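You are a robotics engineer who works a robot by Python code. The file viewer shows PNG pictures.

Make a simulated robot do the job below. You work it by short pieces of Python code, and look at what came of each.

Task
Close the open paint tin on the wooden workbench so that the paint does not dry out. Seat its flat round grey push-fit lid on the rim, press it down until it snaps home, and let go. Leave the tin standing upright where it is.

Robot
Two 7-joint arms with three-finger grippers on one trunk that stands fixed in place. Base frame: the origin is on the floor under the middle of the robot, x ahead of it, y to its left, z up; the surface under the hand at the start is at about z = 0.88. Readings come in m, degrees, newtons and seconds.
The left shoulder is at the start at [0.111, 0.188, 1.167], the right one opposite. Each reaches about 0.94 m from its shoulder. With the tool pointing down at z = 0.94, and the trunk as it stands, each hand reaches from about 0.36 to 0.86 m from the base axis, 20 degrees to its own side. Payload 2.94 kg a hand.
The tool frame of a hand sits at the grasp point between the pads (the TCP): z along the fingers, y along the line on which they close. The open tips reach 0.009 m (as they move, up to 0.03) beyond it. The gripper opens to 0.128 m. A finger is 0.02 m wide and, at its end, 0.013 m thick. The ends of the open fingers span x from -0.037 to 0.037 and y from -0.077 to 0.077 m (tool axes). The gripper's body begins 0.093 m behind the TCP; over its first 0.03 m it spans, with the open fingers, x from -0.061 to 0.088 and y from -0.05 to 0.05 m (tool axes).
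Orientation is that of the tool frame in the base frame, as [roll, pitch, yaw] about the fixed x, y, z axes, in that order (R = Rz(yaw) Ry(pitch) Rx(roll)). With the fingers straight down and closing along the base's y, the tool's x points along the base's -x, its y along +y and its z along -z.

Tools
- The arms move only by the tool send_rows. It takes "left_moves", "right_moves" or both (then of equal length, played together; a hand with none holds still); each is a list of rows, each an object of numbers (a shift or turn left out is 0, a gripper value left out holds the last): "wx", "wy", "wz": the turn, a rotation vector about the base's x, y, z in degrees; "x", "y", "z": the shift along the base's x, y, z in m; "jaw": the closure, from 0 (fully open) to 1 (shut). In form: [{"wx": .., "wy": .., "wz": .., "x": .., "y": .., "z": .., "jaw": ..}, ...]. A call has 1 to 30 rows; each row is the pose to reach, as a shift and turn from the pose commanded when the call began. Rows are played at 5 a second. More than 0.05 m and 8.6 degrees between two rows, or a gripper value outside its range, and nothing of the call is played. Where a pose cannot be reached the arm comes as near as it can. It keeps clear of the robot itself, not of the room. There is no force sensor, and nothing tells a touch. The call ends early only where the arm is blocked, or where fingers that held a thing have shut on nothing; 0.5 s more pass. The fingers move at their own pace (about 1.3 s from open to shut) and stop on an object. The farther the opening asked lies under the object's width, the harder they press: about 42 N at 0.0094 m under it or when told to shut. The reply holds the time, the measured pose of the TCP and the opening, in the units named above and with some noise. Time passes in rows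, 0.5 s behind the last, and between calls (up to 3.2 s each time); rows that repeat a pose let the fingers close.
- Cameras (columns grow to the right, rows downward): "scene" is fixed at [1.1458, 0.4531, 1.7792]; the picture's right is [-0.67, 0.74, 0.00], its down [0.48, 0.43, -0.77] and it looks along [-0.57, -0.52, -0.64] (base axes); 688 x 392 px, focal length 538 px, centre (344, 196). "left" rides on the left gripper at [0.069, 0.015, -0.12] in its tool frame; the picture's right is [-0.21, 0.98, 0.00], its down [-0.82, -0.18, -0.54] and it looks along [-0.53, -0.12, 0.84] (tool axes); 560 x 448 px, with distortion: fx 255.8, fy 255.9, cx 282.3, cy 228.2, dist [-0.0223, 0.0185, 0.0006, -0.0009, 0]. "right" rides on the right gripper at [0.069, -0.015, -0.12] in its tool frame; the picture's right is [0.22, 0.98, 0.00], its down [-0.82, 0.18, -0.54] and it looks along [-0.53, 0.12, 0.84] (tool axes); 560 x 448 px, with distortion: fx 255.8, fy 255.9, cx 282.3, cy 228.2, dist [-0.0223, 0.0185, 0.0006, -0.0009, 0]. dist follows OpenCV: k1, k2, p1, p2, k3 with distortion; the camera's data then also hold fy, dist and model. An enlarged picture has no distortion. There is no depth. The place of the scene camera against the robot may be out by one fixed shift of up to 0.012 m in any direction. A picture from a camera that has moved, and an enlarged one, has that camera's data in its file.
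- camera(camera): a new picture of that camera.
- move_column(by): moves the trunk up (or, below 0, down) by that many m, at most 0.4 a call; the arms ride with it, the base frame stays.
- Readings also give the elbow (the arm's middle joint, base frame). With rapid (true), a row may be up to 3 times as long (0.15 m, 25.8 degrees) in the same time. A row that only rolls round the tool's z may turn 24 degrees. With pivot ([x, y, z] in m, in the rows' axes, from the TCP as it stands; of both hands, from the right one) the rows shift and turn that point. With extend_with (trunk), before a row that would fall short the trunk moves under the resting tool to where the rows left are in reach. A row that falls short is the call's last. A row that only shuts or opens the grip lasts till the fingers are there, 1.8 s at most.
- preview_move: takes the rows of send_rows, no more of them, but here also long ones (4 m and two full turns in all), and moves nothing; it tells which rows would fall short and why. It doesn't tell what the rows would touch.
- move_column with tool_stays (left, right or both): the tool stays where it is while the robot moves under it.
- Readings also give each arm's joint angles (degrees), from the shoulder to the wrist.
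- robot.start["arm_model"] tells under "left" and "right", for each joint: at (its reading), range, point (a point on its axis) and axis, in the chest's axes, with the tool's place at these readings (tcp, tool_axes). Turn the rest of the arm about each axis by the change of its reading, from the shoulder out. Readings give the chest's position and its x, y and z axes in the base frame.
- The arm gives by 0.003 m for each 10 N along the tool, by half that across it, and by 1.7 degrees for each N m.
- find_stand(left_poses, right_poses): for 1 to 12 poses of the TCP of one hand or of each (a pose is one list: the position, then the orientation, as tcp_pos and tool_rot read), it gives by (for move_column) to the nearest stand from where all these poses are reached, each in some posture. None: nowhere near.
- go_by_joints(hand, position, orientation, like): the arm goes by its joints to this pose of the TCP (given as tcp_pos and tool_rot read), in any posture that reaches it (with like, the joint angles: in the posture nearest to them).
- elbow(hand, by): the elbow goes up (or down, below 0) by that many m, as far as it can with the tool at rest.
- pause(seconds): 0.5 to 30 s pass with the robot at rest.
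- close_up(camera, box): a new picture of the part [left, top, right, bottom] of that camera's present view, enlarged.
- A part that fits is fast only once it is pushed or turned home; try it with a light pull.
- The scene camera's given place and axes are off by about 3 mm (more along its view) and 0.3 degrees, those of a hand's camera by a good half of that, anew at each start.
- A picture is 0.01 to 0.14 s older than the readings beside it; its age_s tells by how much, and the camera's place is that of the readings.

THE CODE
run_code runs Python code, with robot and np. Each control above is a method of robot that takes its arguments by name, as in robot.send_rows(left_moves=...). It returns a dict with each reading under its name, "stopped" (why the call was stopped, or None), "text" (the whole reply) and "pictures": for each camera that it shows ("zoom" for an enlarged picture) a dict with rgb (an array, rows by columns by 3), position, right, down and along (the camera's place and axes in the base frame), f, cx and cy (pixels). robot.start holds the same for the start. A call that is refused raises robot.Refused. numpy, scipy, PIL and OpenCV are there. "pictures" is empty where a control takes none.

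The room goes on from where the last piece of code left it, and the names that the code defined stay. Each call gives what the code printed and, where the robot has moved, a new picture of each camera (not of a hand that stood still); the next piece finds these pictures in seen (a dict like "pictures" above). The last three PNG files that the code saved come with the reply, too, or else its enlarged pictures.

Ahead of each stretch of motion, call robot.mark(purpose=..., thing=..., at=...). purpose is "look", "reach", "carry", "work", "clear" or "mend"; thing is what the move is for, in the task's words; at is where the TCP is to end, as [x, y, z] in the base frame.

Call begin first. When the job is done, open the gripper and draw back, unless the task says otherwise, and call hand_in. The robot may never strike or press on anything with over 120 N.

Request:
begin()

```text
The code runs in /workdir/runs/start0.
time_s: 0.0
left_tcp_pos: [0.4077, 0.0746, 1.1622]
left_tool_rot: [-179.9, 0.0, -180.0]
left_gripper_width: 0.1279
left_joint angles: [137.6, 71.0, -62.4, 122.3, -55.4, 102.5, -91.2]
left_elbow: [0.3722, 0.3965, 1.309]
right_tcp_pos: [0.412, -0.2621, 1.1775]
right_tool_rot: [180.0, 0.0, 180.0]
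right_gripper_width: 0.1278
right_joint angles: [37.2, 128.8, 22.0, 115.9, -45.9, 94.5, -136.1]
right_elbow: [0.1588, -0.4789, 1.3658]
trunk travel left (down, up): [-0.361, 0.186]
chest position: [0.0633, 0.0001, 1.1541]
chest axes: [[0.8538, 0.0003, -0.5207], [-0.0004, 1.0, 0.0], [0.5207, 0.0002, 0.8538]]
at 0 s; pictures: scene, right, left
```

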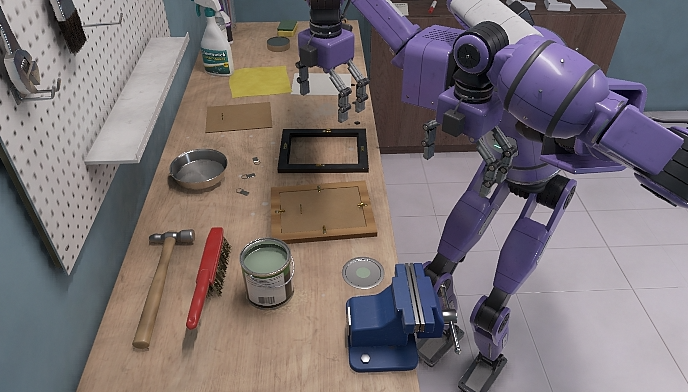

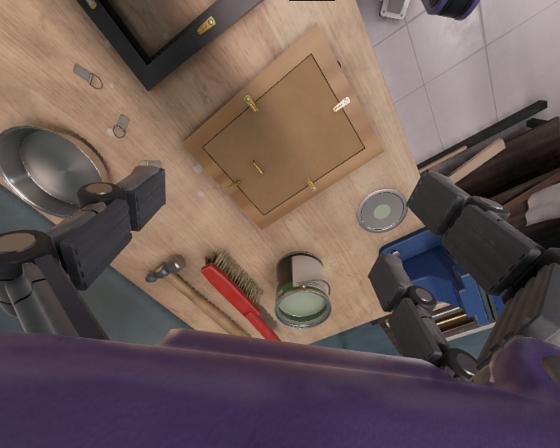

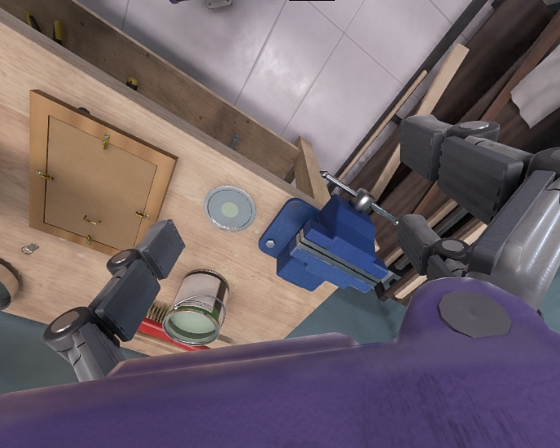

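```python
from PIL import Image
import cv2, json
print(robot.start.keys())
for k,v in robot.start['pictures'].items():
    print(k,{a:b for a,b in v.items() if a!='rgb'})
print(robot.start['arm_model'])
z1=robot.close_up(camera='scene',box=[220,220,335,320])
z2=robot.close_up(camera='scene',box=[320,235,435,320])
z3=robot.close_up(camera='scene',box=[220,170,480,392])
for i,z in enumerate([z1,z2,z3]):
    p=z['pictures']['zoom'];print(p['rgb'].shape,{a:b for a,b in p.items() if a!='rgb'})
print(z1['text'])
```

```text
dict_keys(['stopped', 'text', 'time_s', 'left_tcp_pos', 'left_tool_rot', 'left_gripper_width', 'left_joint angles', 'left_elbow', 'right_tcp_pos', 'right_tool_rot', 'right_gripper_width', 'right_joint angles', 'right_elbow', 'trunk travel left (down, up)', 'chest position', 'chest axes', 'pictures', 'arm_model'])
scene {'position': array([1.1458, 0.4531, 1.7792]), 'right': array([-0.6742,  0.7386,  0.    ]), 'down': array([ 0.4751,  0.4337, -0.7656]), 'along': array([-0.5654, -0.5161, -0.6433]), 'f': 538.5, 'cx': 344.0, 'cy': 196.0, 'age_s': 0.062}
right {'position': array([ 0.3432, -0.2778,  1.2978]), 'right': array([-2.154e-01,  9.765e-01, -2.000e-04]), 'down': array([0.8224, 0.1815, 0.5392]), 'along': array([ 0.5266,  0.1161, -0.8422]), 'f': 255.8, 'cx': 282.3, 'cy': 228.2, 'fy': 255.9, 'dist': array([-0.0223,  0.0185,  0.0006, -0.0009,  0.    ]), 'model': 'radial', 'age_s': 0.087}
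left {'position': array([0.3374, 0.0893, 1.2842]), 'right': array([0.2129, 0.9771, 0.001 ]), 'down': array([ 0.8209, -0.1794,  0.5421]), 'along': array([ 0.5299, -0.1145, -0.8403]), 'f': 255.8, 'cx': 282.3, 'cy': 228.2, 'fy': 255.9, 'dist': array([-0.0223,  0.0185,  0.0006, -0.0009,  0.    ]), 'model': 'radial', 'age_s': 0.069}
{'left': {'at': [137.56, 70.96, -62.37, 122.31, -55.44, 102.53, -91.18], 'range': [[-66.0, 170.0], [-23.0, 147.0], [-147.0, 147.0], [2.0, 144.0], [-164.0, 164.0], [-115.0, 115.0], [-172.0, 172.0]], 'point': [[0.02, 0.1256, 0.0], [0.0346, 0.1875, 0.0358], [0.0781, 0.2576, 0.1073], [0.1841, 0.3977, 0.2945], [0.1868, 0.2972, 0.3439], [0.1651, 0.0743, 0.3891], [0.1937, 0.0742, 0.3421]], 'axis': [[0.0, -0.9553, -0.2955], [-0.738, -0.1994, 0.6447], [-0.3988, -0.6418, -0.6551], [0.9063, -0.1668, -0.3883], [0.0949, 0.9757, -0.1976], [0.8533, 0.0225, 0.521], [-0.5211, 0.0012, 0.8535]], 'slides': [False, False, False, False, False, False, False], 'tcp': [0.2891, 0.074, 0.1859], 'tool_axes': [[-0.8535, -0.002, -0.5211], [-0.001, 1.0, -0.0021], [0.5211, -0.0012, -0.8535]]}, 'right': {'at': [37.16, 128.78, 22.0, 115.89, -45.93, 94.5, -136.13], 'range': [[-66.0, 170.0], [-23.0, 147.0], [-147.0, 147.0], [2.0, 144.0], [-164.0, 164.0], [-115.0, 115.0], [-172.0, 172.0]], 'point': [[0.02, -0.1256, 0.0], [0.033, -0.1973, 0.0042], [0.0088, -0.2848, 0.0648], [-0.0313, -0.4772, 0.2299], [0.0312, -0.4203, 0.3033], [0.162, -0.2624, 0.4041], [0.1906, -0.2624, 0.3571]], 'axis': [[0.0, -0.9553, 0.2955], [-0.797, -0.1785, -0.577], [-0.2223, -0.8016, 0.555], [-0.8193, 0.4621, 0.3394], [0.5725, 0.6912, 0.441], [-0.592, 0.7206, -0.3609], [0.5206, 0.0, -0.8538]], 'slides': [False, False, False, False, False, False, False], 'tcp': [0.2859, -0.2624, 0.2009], 'tool_axes': [[-0.8538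, -0.0004, -0.5206], [-0.0003, 1.0, -0.0002], [0.5206, 0.0, -0.8538]]}}
(392, 688, 3) {'position': array([1.1458, 0.4531, 1.7792]), 'right': array([-0.6742,  0.7386,  0.    ]), 'down': array([ 0.4751,  0.4337, -0.7656]), 'along': array([-0.5654, -0.5161, -0.6433]), 'f': 2110.9, 'cx': 604.7, 'cy': -94.1, 'age_s': 0.062}
(392, 688, 3) {'position': array([1.1458, 0.4531, 1.7792]), 'right': array([-0.6742,  0.7386,  0.    ]), 'down': array([ 0.4751,  0.4337, -0.7656]), 'along': array([-0.5654, -0.5161, -0.6433]), 'f': 2483.5, 'cx': 189.5, 'cy': -179.9, 'age_s': 0.062}
(392, 688, 3) {'position': array([1.1458, 0.4531, 1.7792]), 'right': array([-0.6742,  0.7386,  0.    ]), 'down': array([ 0.4751,  0.4337, -0.7656]), 'along': array([-0.5654, -0.5161, -0.6433]), 'f': 950.9, 'cx': 333.4, 'cy': 45.9, 'age_s': 0.062}
3.92 times; it has an f, cx and cy of its own
at 0 s; pictures: 002_zoom.png, 003_zoom.png, 004_zoom.png
```

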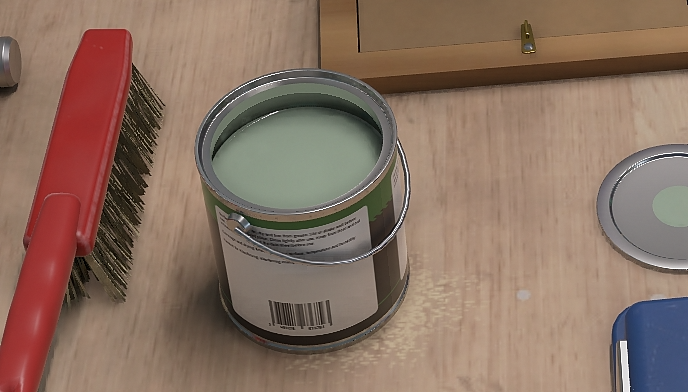

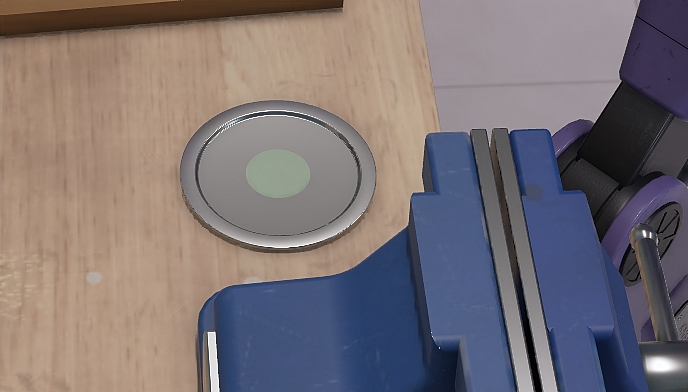

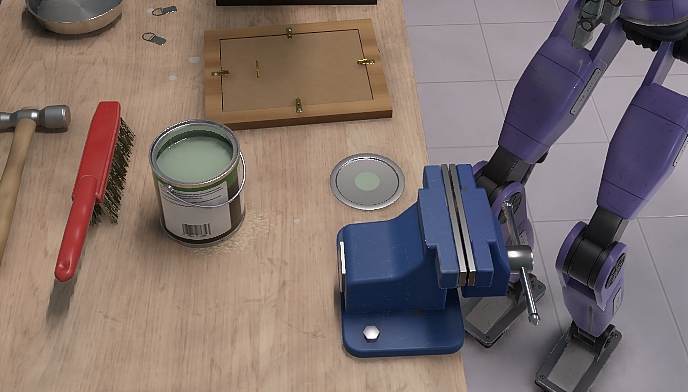

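```python
Z={}
def zoom(name,cam,box):
    p=robot.close_up(camera=cam,box=box)['pictures']['zoom']; Z[name]=p
    print(name,p['rgb'].shape,p['f'],p['cx'],p['cy'])
    return p
zoom('s_tin','scene',[210,232,330,312])
zoom('s_lid','scene',[306,240,420,305])
zoom('l_lid','left',[184,170,277,245])
zoom('l_tin','left',[145,265,245,350])
zoom('r_lid','right',[336,173,429,248])
zoom('r_tin','right',[253,246,353,334])
def save(name,imgs,s=1):
    ims=[cv2.resize(i,None,fx=s,fy=s,interpolation=cv2.INTER_CUBIC) for i in imgs]
    Image.fromarray(np.hstack(ims)).save(name)
save('a.png',[Z['s_tin']['rgb'],Z['s_lid']['rgb']])
save('b.png',[Z['l_tin']['rgb'],Z['l_lid']['rgb']])
save('c.png',[Z['r_tin']['rgb'],Z['r_lid']['rgb']])
```

```text
s_tin (392, 688, 3) 2638.7 706.6 -176.4
s_lid (392, 688, 3) 3247.6 229.4 -265.4
l_lid (445, 560, 3) 1515.1 587.7 345.7
l_tin (445, 560, 3) 1331.9 736.0 -191.6
r_lid (445, 560, 3) 1508.5 -314.7 328.2
r_tin (445, 560, 3) 1288.6 174.7 -89.8
at 0 s; pictures: a.png, b.png, c.png
```

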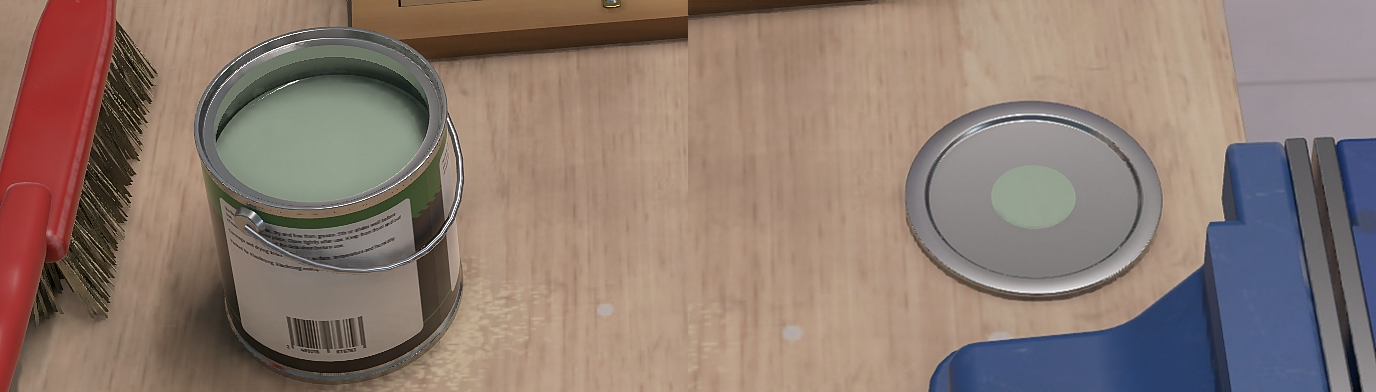

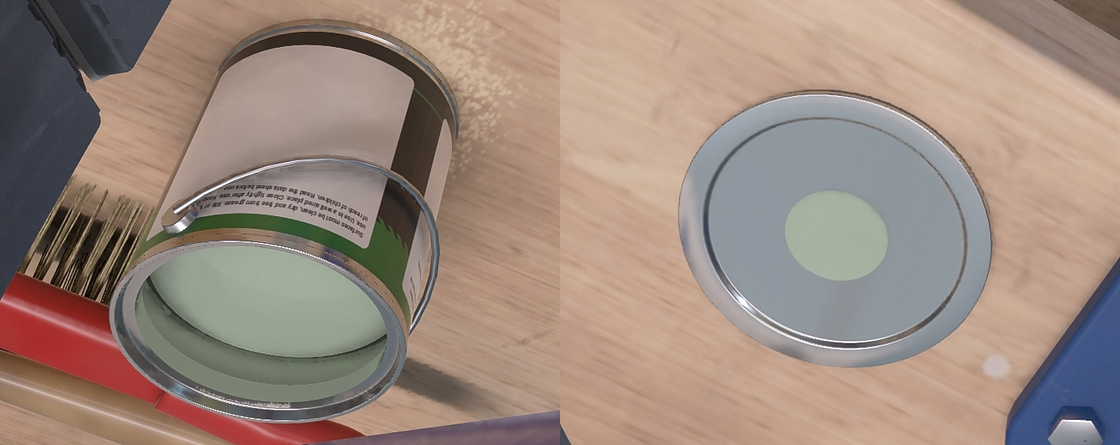

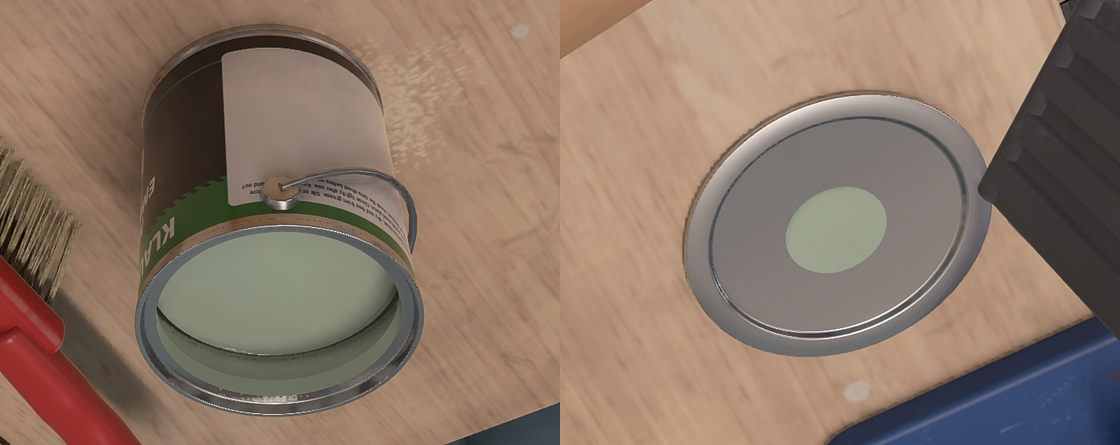

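```python
from scipy.optimize import least_squares
from scipy.spatial.transform import Rotation as Rot
def ray(p,u,v):
    if 'dist' in p and p['dist'] is not None:
        K=np.array([[p['f'],0,p['cx']],[0,p.get('fy',p['f']),p['cy']],[0,0,1]])
        x,y=cv2.undistortPoints(np.array([[[u,v]]],float),K,np.array(p['dist']))[0,0]
    else:
        x=(u-p['cx'])/p['f'];y=(v-p['cy'])/p['f']
    d=p['along']+x*p['right']+y*p['down'];return np.array(p['position']),d/np.linalg.norm(d)
def proj(p,P):
    P=np.atleast_2d(P)-p['position']
    x=P@p['right']/(P@p['along']);y=P@p['down']/(P@p['along'])
    if 'dist' in p and p['dist'] is not None:
        k1,k2,p1,p2,k3=p['dist'];r2=x*x+y*y;s=1+k1*r2+k2*r2*r2
        x,y=x*s+2*p1*x*y+p2*(r2+2*x*x),y*s+p1*(r2+2*y*y)+2*p2*x*y
    return np.c_[p['cx']+p['f']*x,p['cy']+p.get('fy',p['f'])*y]
def tri(obs):
    A=np.zeros((3,3));b=np.zeros(3);rs=[]
    for p,u,v in obs:
        o,d=ray(p,u,v);M=np.eye(3)-np.outer(d,d);A+=M;b+=M@o;rs.append((o,M))
    X=np.linalg.solve(A,b);return X,[round(np.linalg.norm(M@(X-o)),4) for o,M in rs]
def onz(p,u,v,z):
    o,d=ray(p,u,v);return o+d*(z-o[2])/d[2]
np.set_printoptions(precision=4,suppress=True)
print([ (k,Z['l_lid'][k]) for k in Z['l_lid'] if k!='rgb'])
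print('lid centre',tri([(Z['s_lid'],1033-688,197),(Z['l_lid'],836.5-560,235),(Z['r_lid'],836.5-560,230)]))
print('lid centre',tri([(Z['l_lid'],836.5-560,235),(Z['r_lid'],836.5-560,230)]))
print('spot',tri([(Z['s_lid'],793-688,333),(Z['l_lid'],996-560,366),(Z['r_lid'],857-560,391)]))
print('spot',tri([(Z['l_lid'],996-560,366),(Z['r_lid'],857-560,391)]))
print('tin',tri([(Z['s_tin'],321,118),(Z['l_tin'],258,330),(Z['r_tin'],279,320)]))
for n in ['s_tin','l_tin','r_tin']:
    save(n+'.png',[Z[n]['rgb']],2)
```

```text
[('position', array([0.3374, 0.0893, 1.2842])), ('right', array([0.2129, 0.9771, 0.001 ])), ('down', array([ 0.8209, -0.1794,  0.5421])), ('along', array([ 0.5299, -0.1145, -0.8403])), ('f', 1515.1), ('cx', 587.7), ('cy', 345.7), ('age_s', 0.069)]
lid centre (array([ 0.5277, -0.0499,  0.888 ]), [np.float64(0.0037), np.float64(0.0036), np.float64(0.0027)])
lid centre (array([ 0.5287, -0.0477,  0.8843]), [np.float64(0.0021), np.float64(0.0021)])
spot (array([ 0.6036, -0.0356,  0.8794]), [np.float64(0.0491), np.float64(0.0219), np.float64(0.0296)])
spot (array([ 0.5853, -0.014 ,  0.8828]), [np.float64(0.0021), np.float64(0.0021)])
tin (array([ 0.6988, -0.1633,  0.9915]), [np.float64(0.0047), np.float64(0.0027), np.float64(0.0029)])
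at 0 s; pictures: s_tin.png, l_tin.png, r_tin.png
```

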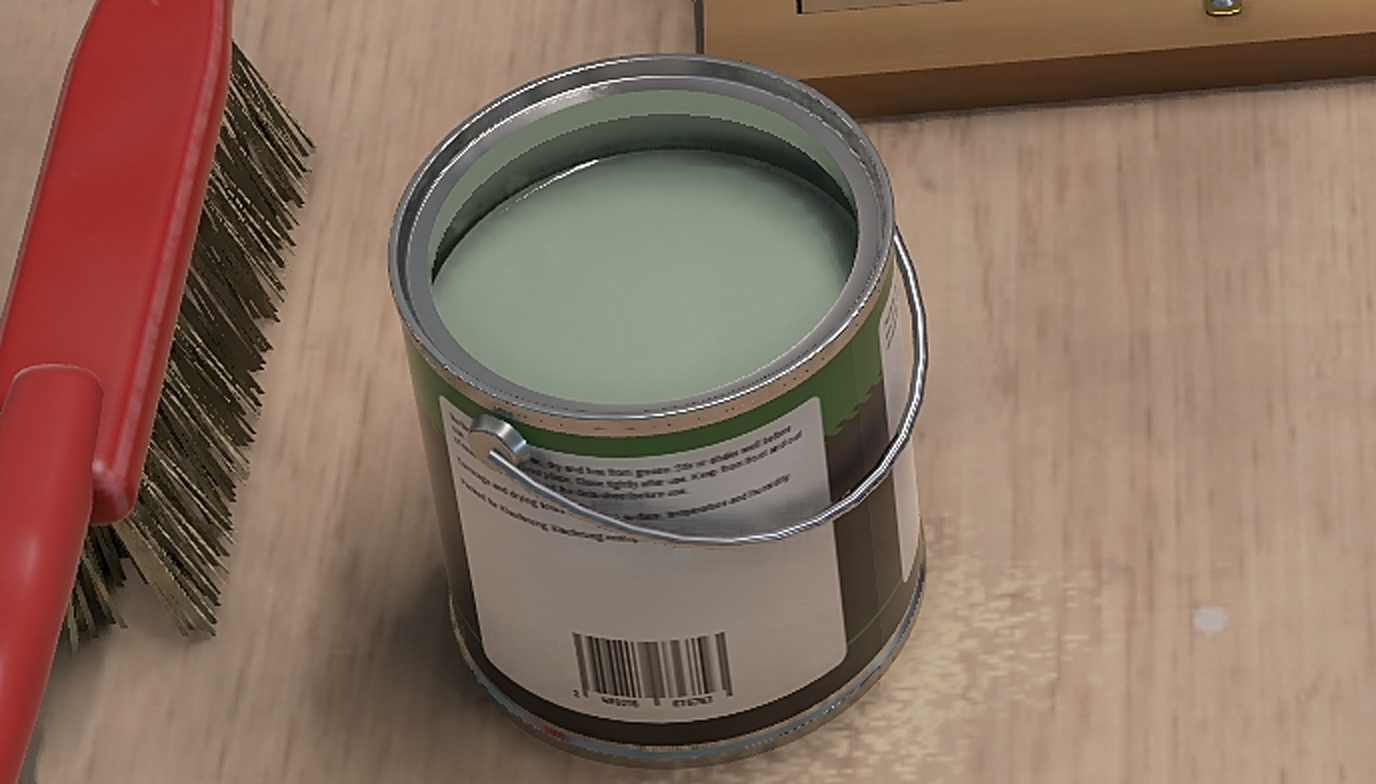

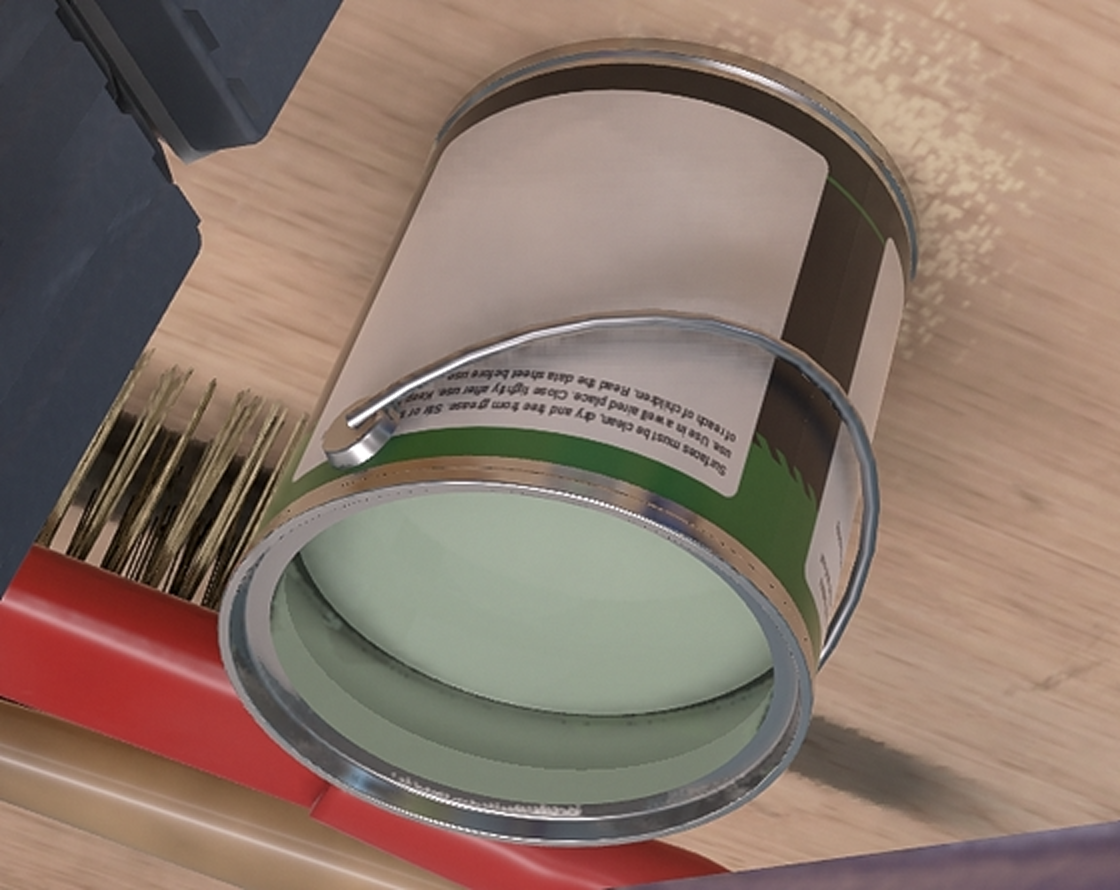

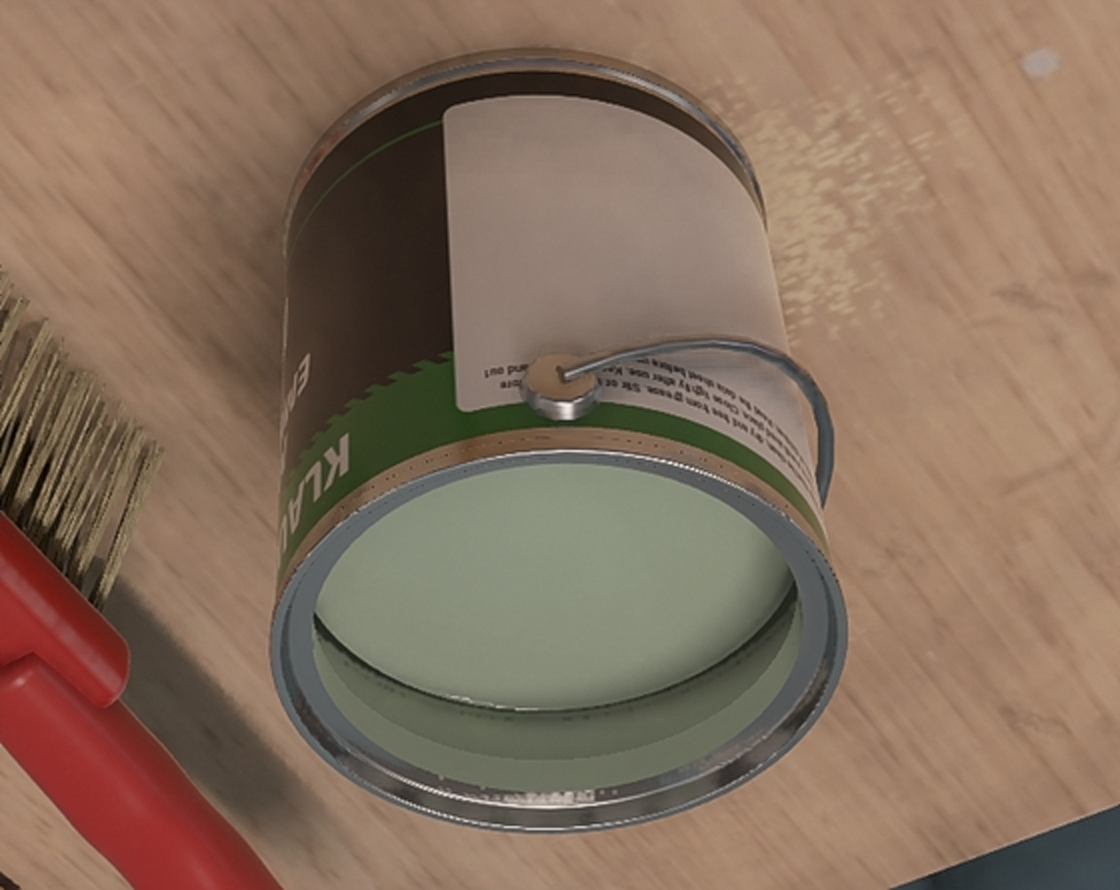

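```python
def fitc(p,pts,z):
    P=np.array([onz(p,u,v,z) for u,v in pts])
    r=least_squares(lambda c:np.hypot(P[:,0]-c[0],P[:,1]-c[1])-c[2],[*P[:,:2].mean(0),.05])
    return r.x,round(np.std(r.fun),5)
tinpts={'s_tin':np.array([(389,262),(405,195),(470,118),(560,71),(680,54),(780,70),(860,125),(893,205),(430,354),(520,406),(620,419),(740,396),(830,342)])/2,
'l_tin':np.array([(219,620),(250,712),(330,783),(450,833),(580,847),(700,826),(780,775),(813,700),(770,600),(660,522),(520,482),(400,479),(300,505),(240,560)])/2,
'r_tin':np.array([(271,645),(300,735),(400,810),(530,833),(680,808),(790,740),(848,630),(800,525),(700,468),(580,448),(440,470),(320,545)])/2}
for z in [0.985,0.99,0.995,1.0]:
    print(z,[(n,fitc(Z[n],tinpts[n],z)) for n in tinpts])
for n in ['s_lid','l_lid','r_lid']:
    im=Z[n]['rgb']
    x0,y0={'s_lid':(195,70),'l_lid':(100,70),'r_lid':(100,70)}[n]
    save(n+'.png',[im[y0:y0+310,x0:x0+350]],4)
```

```text
0.985 [('s_tin', (array([ 0.6933, -0.1755,  0.0519]), np.float64(0.00027))), ('l_tin', (array([ 0.7099, -0.1669,  0.0527]), np.float64(0.00047))), ('r_tin', (array([ 0.7058, -0.1592,  0.0521]), np.float64(0.00063)))]
0.99 [('s_tin', (array([ 0.6962, -0.1715,  0.0516]), np.float64(0.00026))), ('l_tin', (array([ 0.7037, -0.1626,  0.0518]), np.float64(0.00046))), ('r_tin', (array([ 0.7   , -0.1611,  0.0512]), np.float64(0.00062)))]
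0.995 [('s_tin', (array([ 0.699 , -0.1675,  0.0513]), np.float64(0.00026))), ('l_tin', (array([ 0.6975, -0.1583,  0.0509]), np.float64(0.00045))), ('r_tin', (array([ 0.6942, -0.163 ,  0.0504]), np.float64(0.00061)))]
1.0 [('s_tin', (array([ 0.7019, -0.1636,  0.051 ]), np.float64(0.00026))), ('l_tin', (array([ 0.6913, -0.154 ,  0.05  ]), np.float64(0.00045))), ('r_tin', (array([ 0.6884, -0.1649,  0.0496]), np.float64(0.0006)))]
at 0 s; pictures: s_lid.png, l_lid.png, r_lid.png
```

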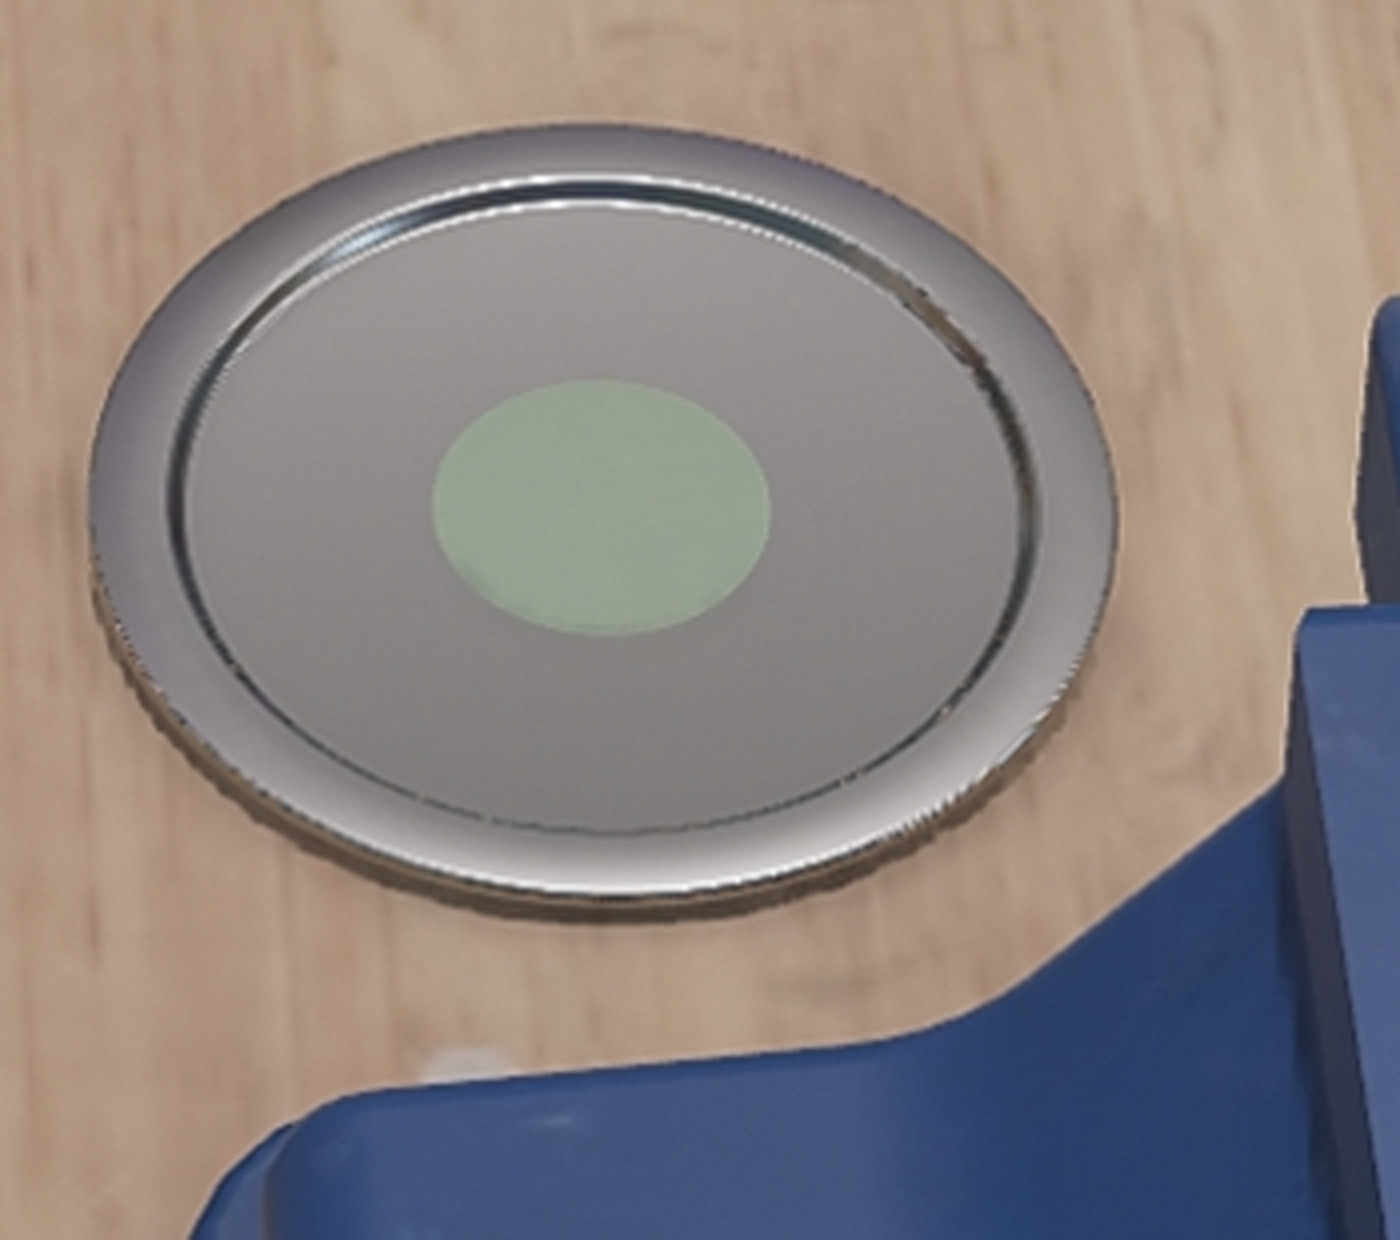

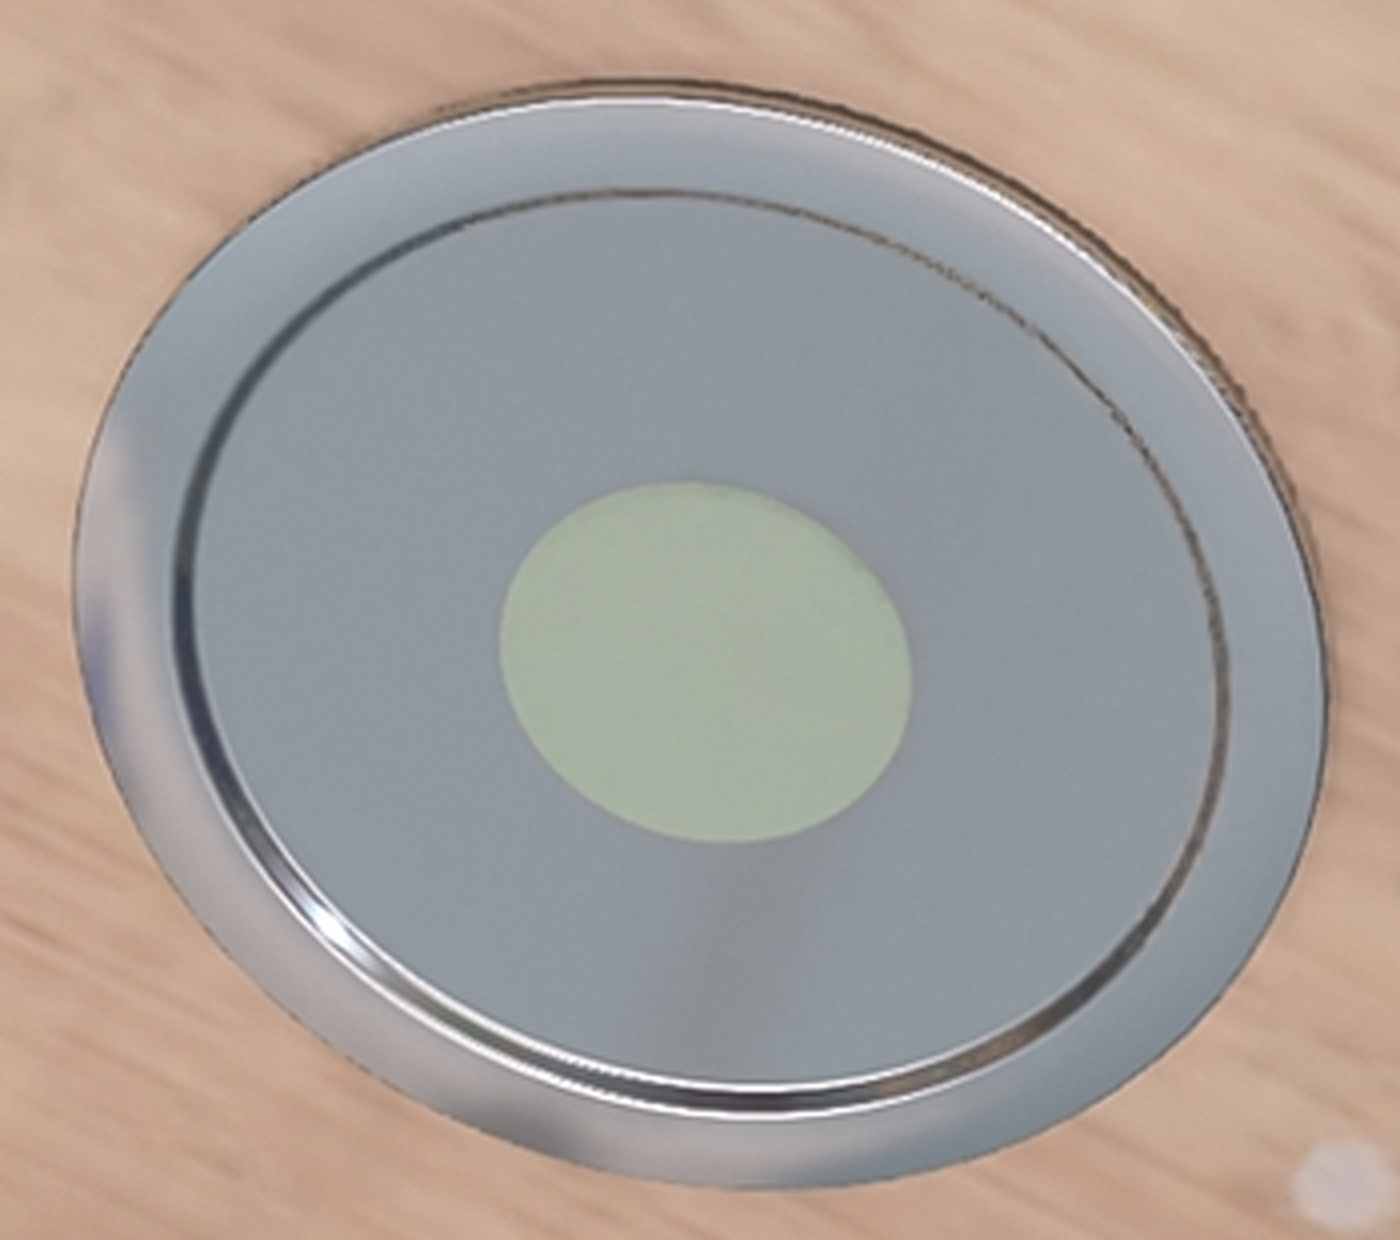

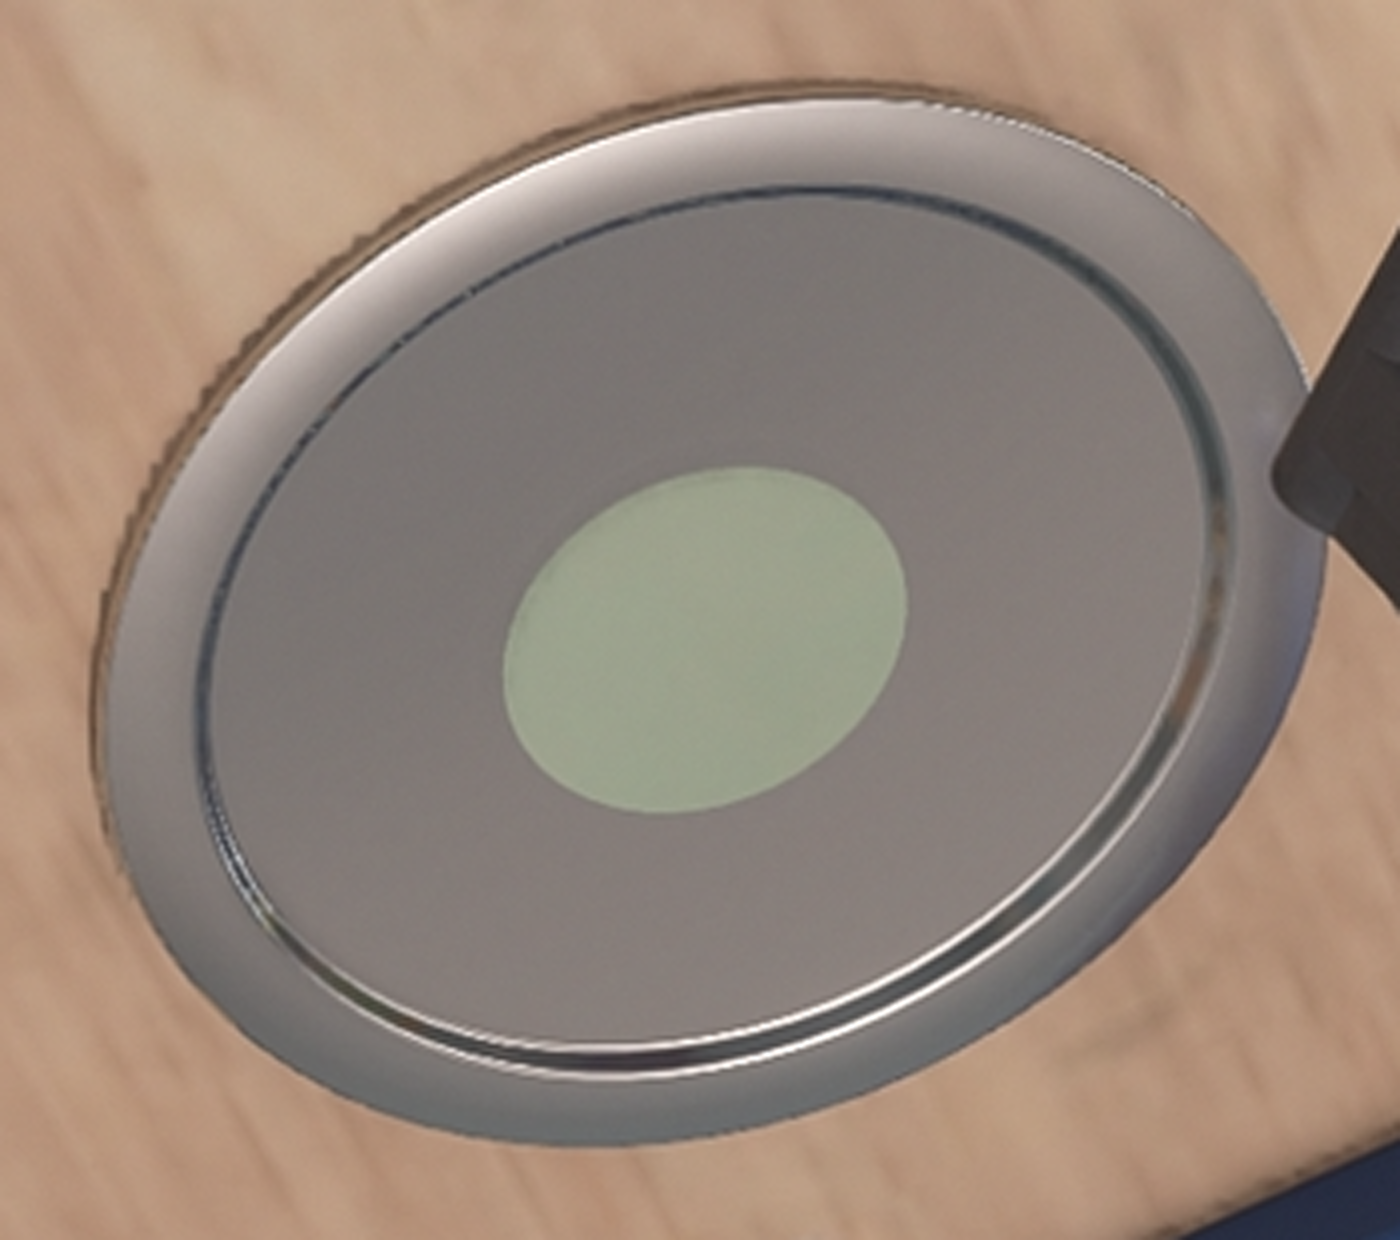

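```python
def c4(pts,x0,y0): return (np.array(pts,float)+0.5)/4-0.5+[x0,y0]
lidpts={'s_lid':c4([(89,500),(140,340),(300,195),(590,122),(850,175),(1040,325),(1118,520),(1050,705),(880,842),(620,897),(380,850),(180,720)],195,70),
'l_lid':c4([(73,580),(130,365),(300,180),(630,98),(900,145),(1150,305),(1290,525),(1324,700),(1250,960),(1050,1130),(780,1190),(500,1135),(250,975),(110,760)],100,70),
'r_lid':c4([(105,750),(180,480),(400,238),(620,133),(850,98),(1100,155),(1270,305),(1300,660),(1150,890),(900,1073),(590,1148),(350,1100),(180,975)],100,70)}
for z in [0.882,0.885,0.888,0.891]:
    print(z,[(n,fitc(Z[n],lidpts[n],z)) for n in lidpts])
zoom('l_v','left',[170,140,400,324]);zoom('r_v','right',[290,130,520,360]);zoom('s_v','scene',[270,200,490,380])
save('a.png',[Z['l_v']['rgb']],2);save('b.png',[Z['r_v']['rgb']],2);save('c.png',[Z['s_v']['rgb']],2)
```

```text
0.882 [('s_lid', (array([ 0.5224, -0.0582,  0.0471]), np.float64(0.00025))), ('l_lid', (array([ 0.533 , -0.0493,  0.0469]), np.float64(0.00019))), ('r_lid', (array([ 0.5281, -0.0468,  0.0468]), np.float64(0.00033)))]
0.885 [('s_lid', (array([ 0.5245, -0.0565,  0.0469]), np.float64(0.00025))), ('l_lid', (array([ 0.5316, -0.0482,  0.0465]), np.float64(0.00018))), ('r_lid', (array([ 0.5268, -0.0485,  0.0465]), np.float64(0.00033)))]
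0.888 [('s_lid', (array([ 0.5266, -0.0548,  0.0468]), np.float64(0.00025))), ('l_lid', (array([ 0.5301, -0.0472,  0.0462]), np.float64(0.00018))), ('r_lid', (array([ 0.5254, -0.0502,  0.0461]), np.float64(0.00032)))]
0.891 [('s_lid', (array([ 0.5287, -0.0531,  0.0466]), np.float64(0.00025))), ('l_lid', (array([ 0.5286, -0.0462,  0.0458]), np.float64(0.00018))), ('r_lid', (array([ 0.5241, -0.0518,  0.0458]), np.float64(0.00032)))]
l_v (445, 560, 3) 615.4 273.0 213.6
r_v (445, 560, 3) 492.1 42.0 190.2
s_v (392, 688, 3) 1172.7 265.6 -8.7
at 0 s; pictures: a.png, b.png, c.png
```

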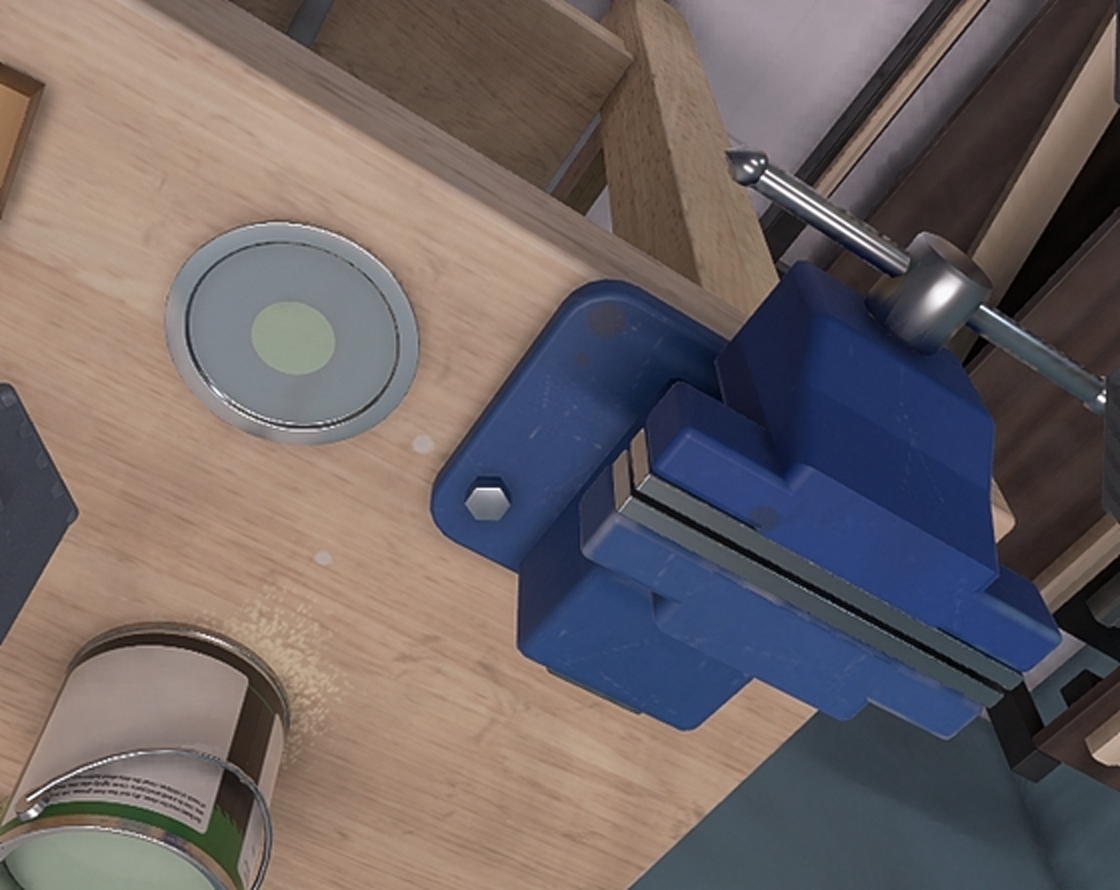

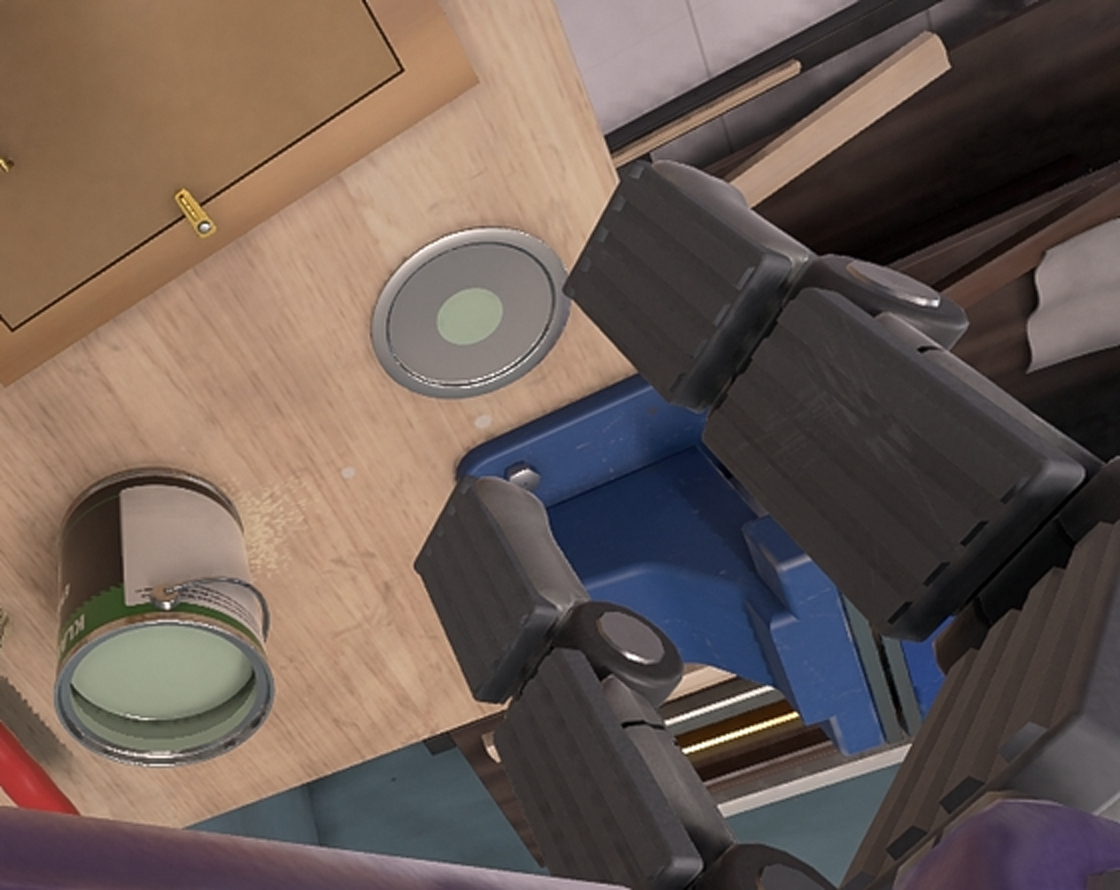

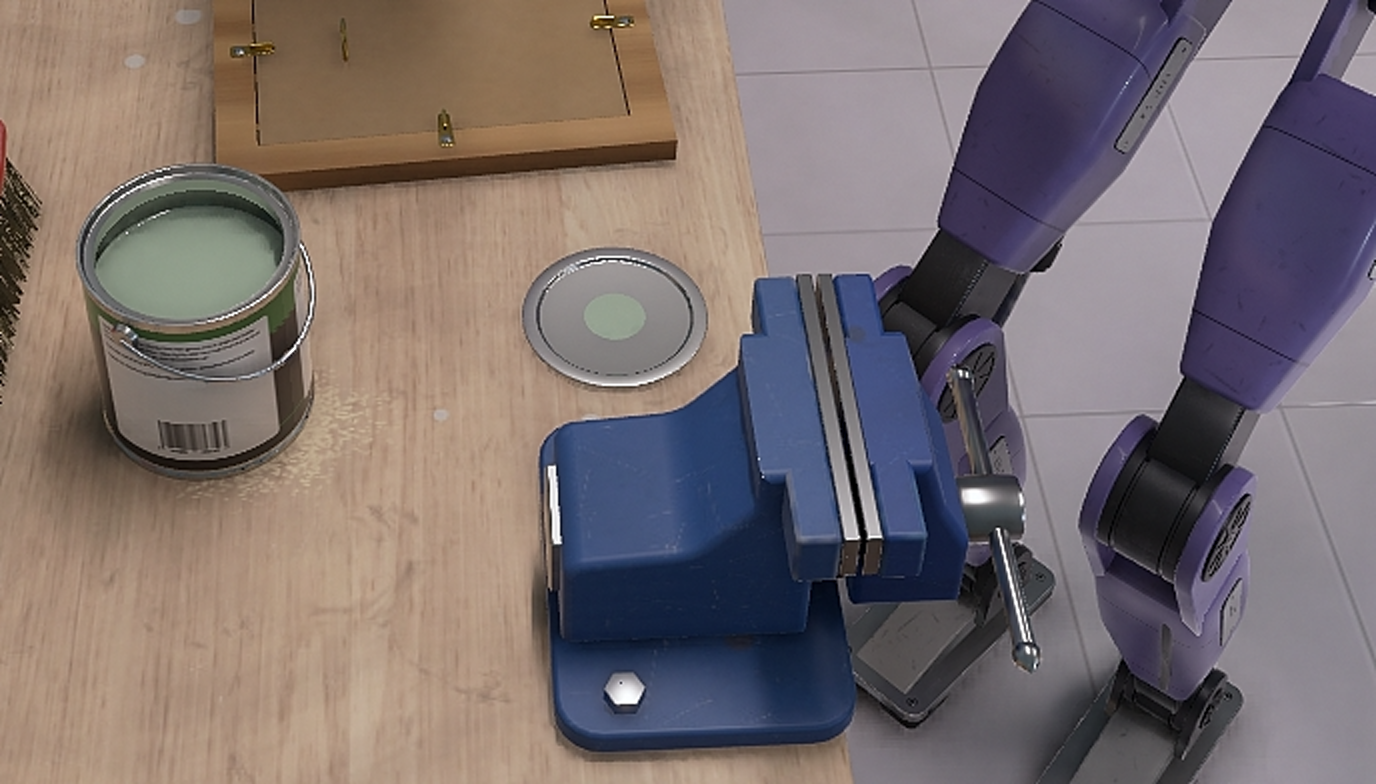

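```python
h=lambda u,v:((u+.5)/2-.5,(v+.5)/2-.5)
print('spotB',tri([(Z['s_v'],*h(440,415)),(Z['l_v'],*h(322,558)),(Z['r_v'],*h(348,472))]),tri([(Z['l_v'],*h(322,558)),(Z['r_v'],*h(348,472))]))
print('vise jaw end',tri([(Z['s_v'],*h(815,275)),(Z['l_v'],*h(633,493))]))
print('vise jaw corner',tri([(Z['s_v'],*h(757,279)),(Z['l_v'],*h(584,553))]),tri([(Z['s_v'],*h(871,275)),(Z['l_v'],*h(683,425))]))
print('vise base',onz(Z['l_v'],*h(436,480),0.885),onz(Z['l_v'],*h(570,295),0.885))
print('frame',onz(Z['r_v'],*h(479,82),0.9),onz(Z['r_v'],*h(5,386),0.9))
print('edge',onz(Z['l_v'],*h(200,60),0.882),onz(Z['l_v'],*h(560,270),0.882))
def Rof(r): return Rot.from_euler('xyz',r,degrees=True).as_matrix()
S=robot.start
def onplane_tool(p,u,v,T,R,axis,val):
    o,d=ray(p,u,v);o=R.T@(o-T);d=R.T@d
    return o+d*(val-o[axis])/d[axis]
zoom('r_th','right',[90,140,200,250]);zoom('r_f','right',[350,160,490,320])
save('a.png',[Z['r_th']['rgb']],2);save('b.png',[Z['r_f']['rgb']],2)
T0=np.array(S['right_tcp_pos'])
for yaw in [0,20,30,42]:
    rows=[dict(zip('xyz',(np.array(P)-T0).tolist()),wz=yaw) for P in [(0.528,-0.049,0.98),(0.528,-0.049,0.9),(0.528,-0.049,1.05),(0.70,-0.161,1.05),(0.70,-0.161,1.0)]]
    print(yaw,robot.preview_move(right_moves=rows)['text'])
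```

```text
spotB (array([ 0.6307, -0.0725,  0.8851]), [np.float64(0.0042), np.float64(0.0032), np.float64(0.0031)]) (array([ 0.6315, -0.0703,  0.8823]), [np.float64(0.002), np.float64(0.002)])
vise jaw end (array([0.5355, 0.0685, 1.0125]), [np.float64(0.0024), np.float64(0.0024)])
vise jaw corner (array([0.5541, 0.0509, 1.0114]), [np.float64(0.0027), np.float64(0.0027)]) (array([0.5175, 0.0856, 1.0109]), [np.float64(0.002), np.float64(0.002)])
vise base [ 0.6039 -0.0132  0.885 ] [0.5353 0.0553 0.885 ]
frame [ 0.4185 -0.0989  0.9   ] [ 0.603  -0.2597  0.9   ]
edge [ 0.4276 -0.0455  0.882 ] [0.5262 0.0536 0.882 ]
r_th (445, 560, 3) 1030.3 835.1 357.4
r_f (445, 560, 3) 706.6 -103.3 190.2
0 right hand would fall short: row 1, 2, 3, 4, 5 (row 1: joint 2 at its end (1 is at the shoulder); short by 0.061 m and 0.0 degrees; the last pose is in reach with the trunk moved by 0.05 m; with extend_with the robot looks for a place from which the rows are in reach)
20 right hand would fall short: row 1, 2, 3, 4, 5 (row 1: joint 2 at its end (1 is at the shoulder); short by 0.061 m and 4.0 degrees; the last pose is in reach with the trunk moved by 0.1 m; with extend_with the robot looks for a place from which the rows are in reach)
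30 right hand would fall short: row 1, 2, 3, 4, 5 (row 1: joint 2 at its end (1 is at the shoulder); short by 0.061 m and 6.0 degrees; the last pose is in reach with the trunk moved by 0.1 m; with extend_with the robot looks for a place from which the rows are in reach)
42 right hand would fall short: row 1, 2, 3, 4, 5 (row 1: joint 2 at its end (1 is at the shoulder); short by 0.062 m and 8.0 degrees; the last pose is in reach with the trunk moved by 0.05 m; with extend_with the robot looks for a place from which the rows are in reach)
at 0 s; pictures: scene, a.png, b.png
```

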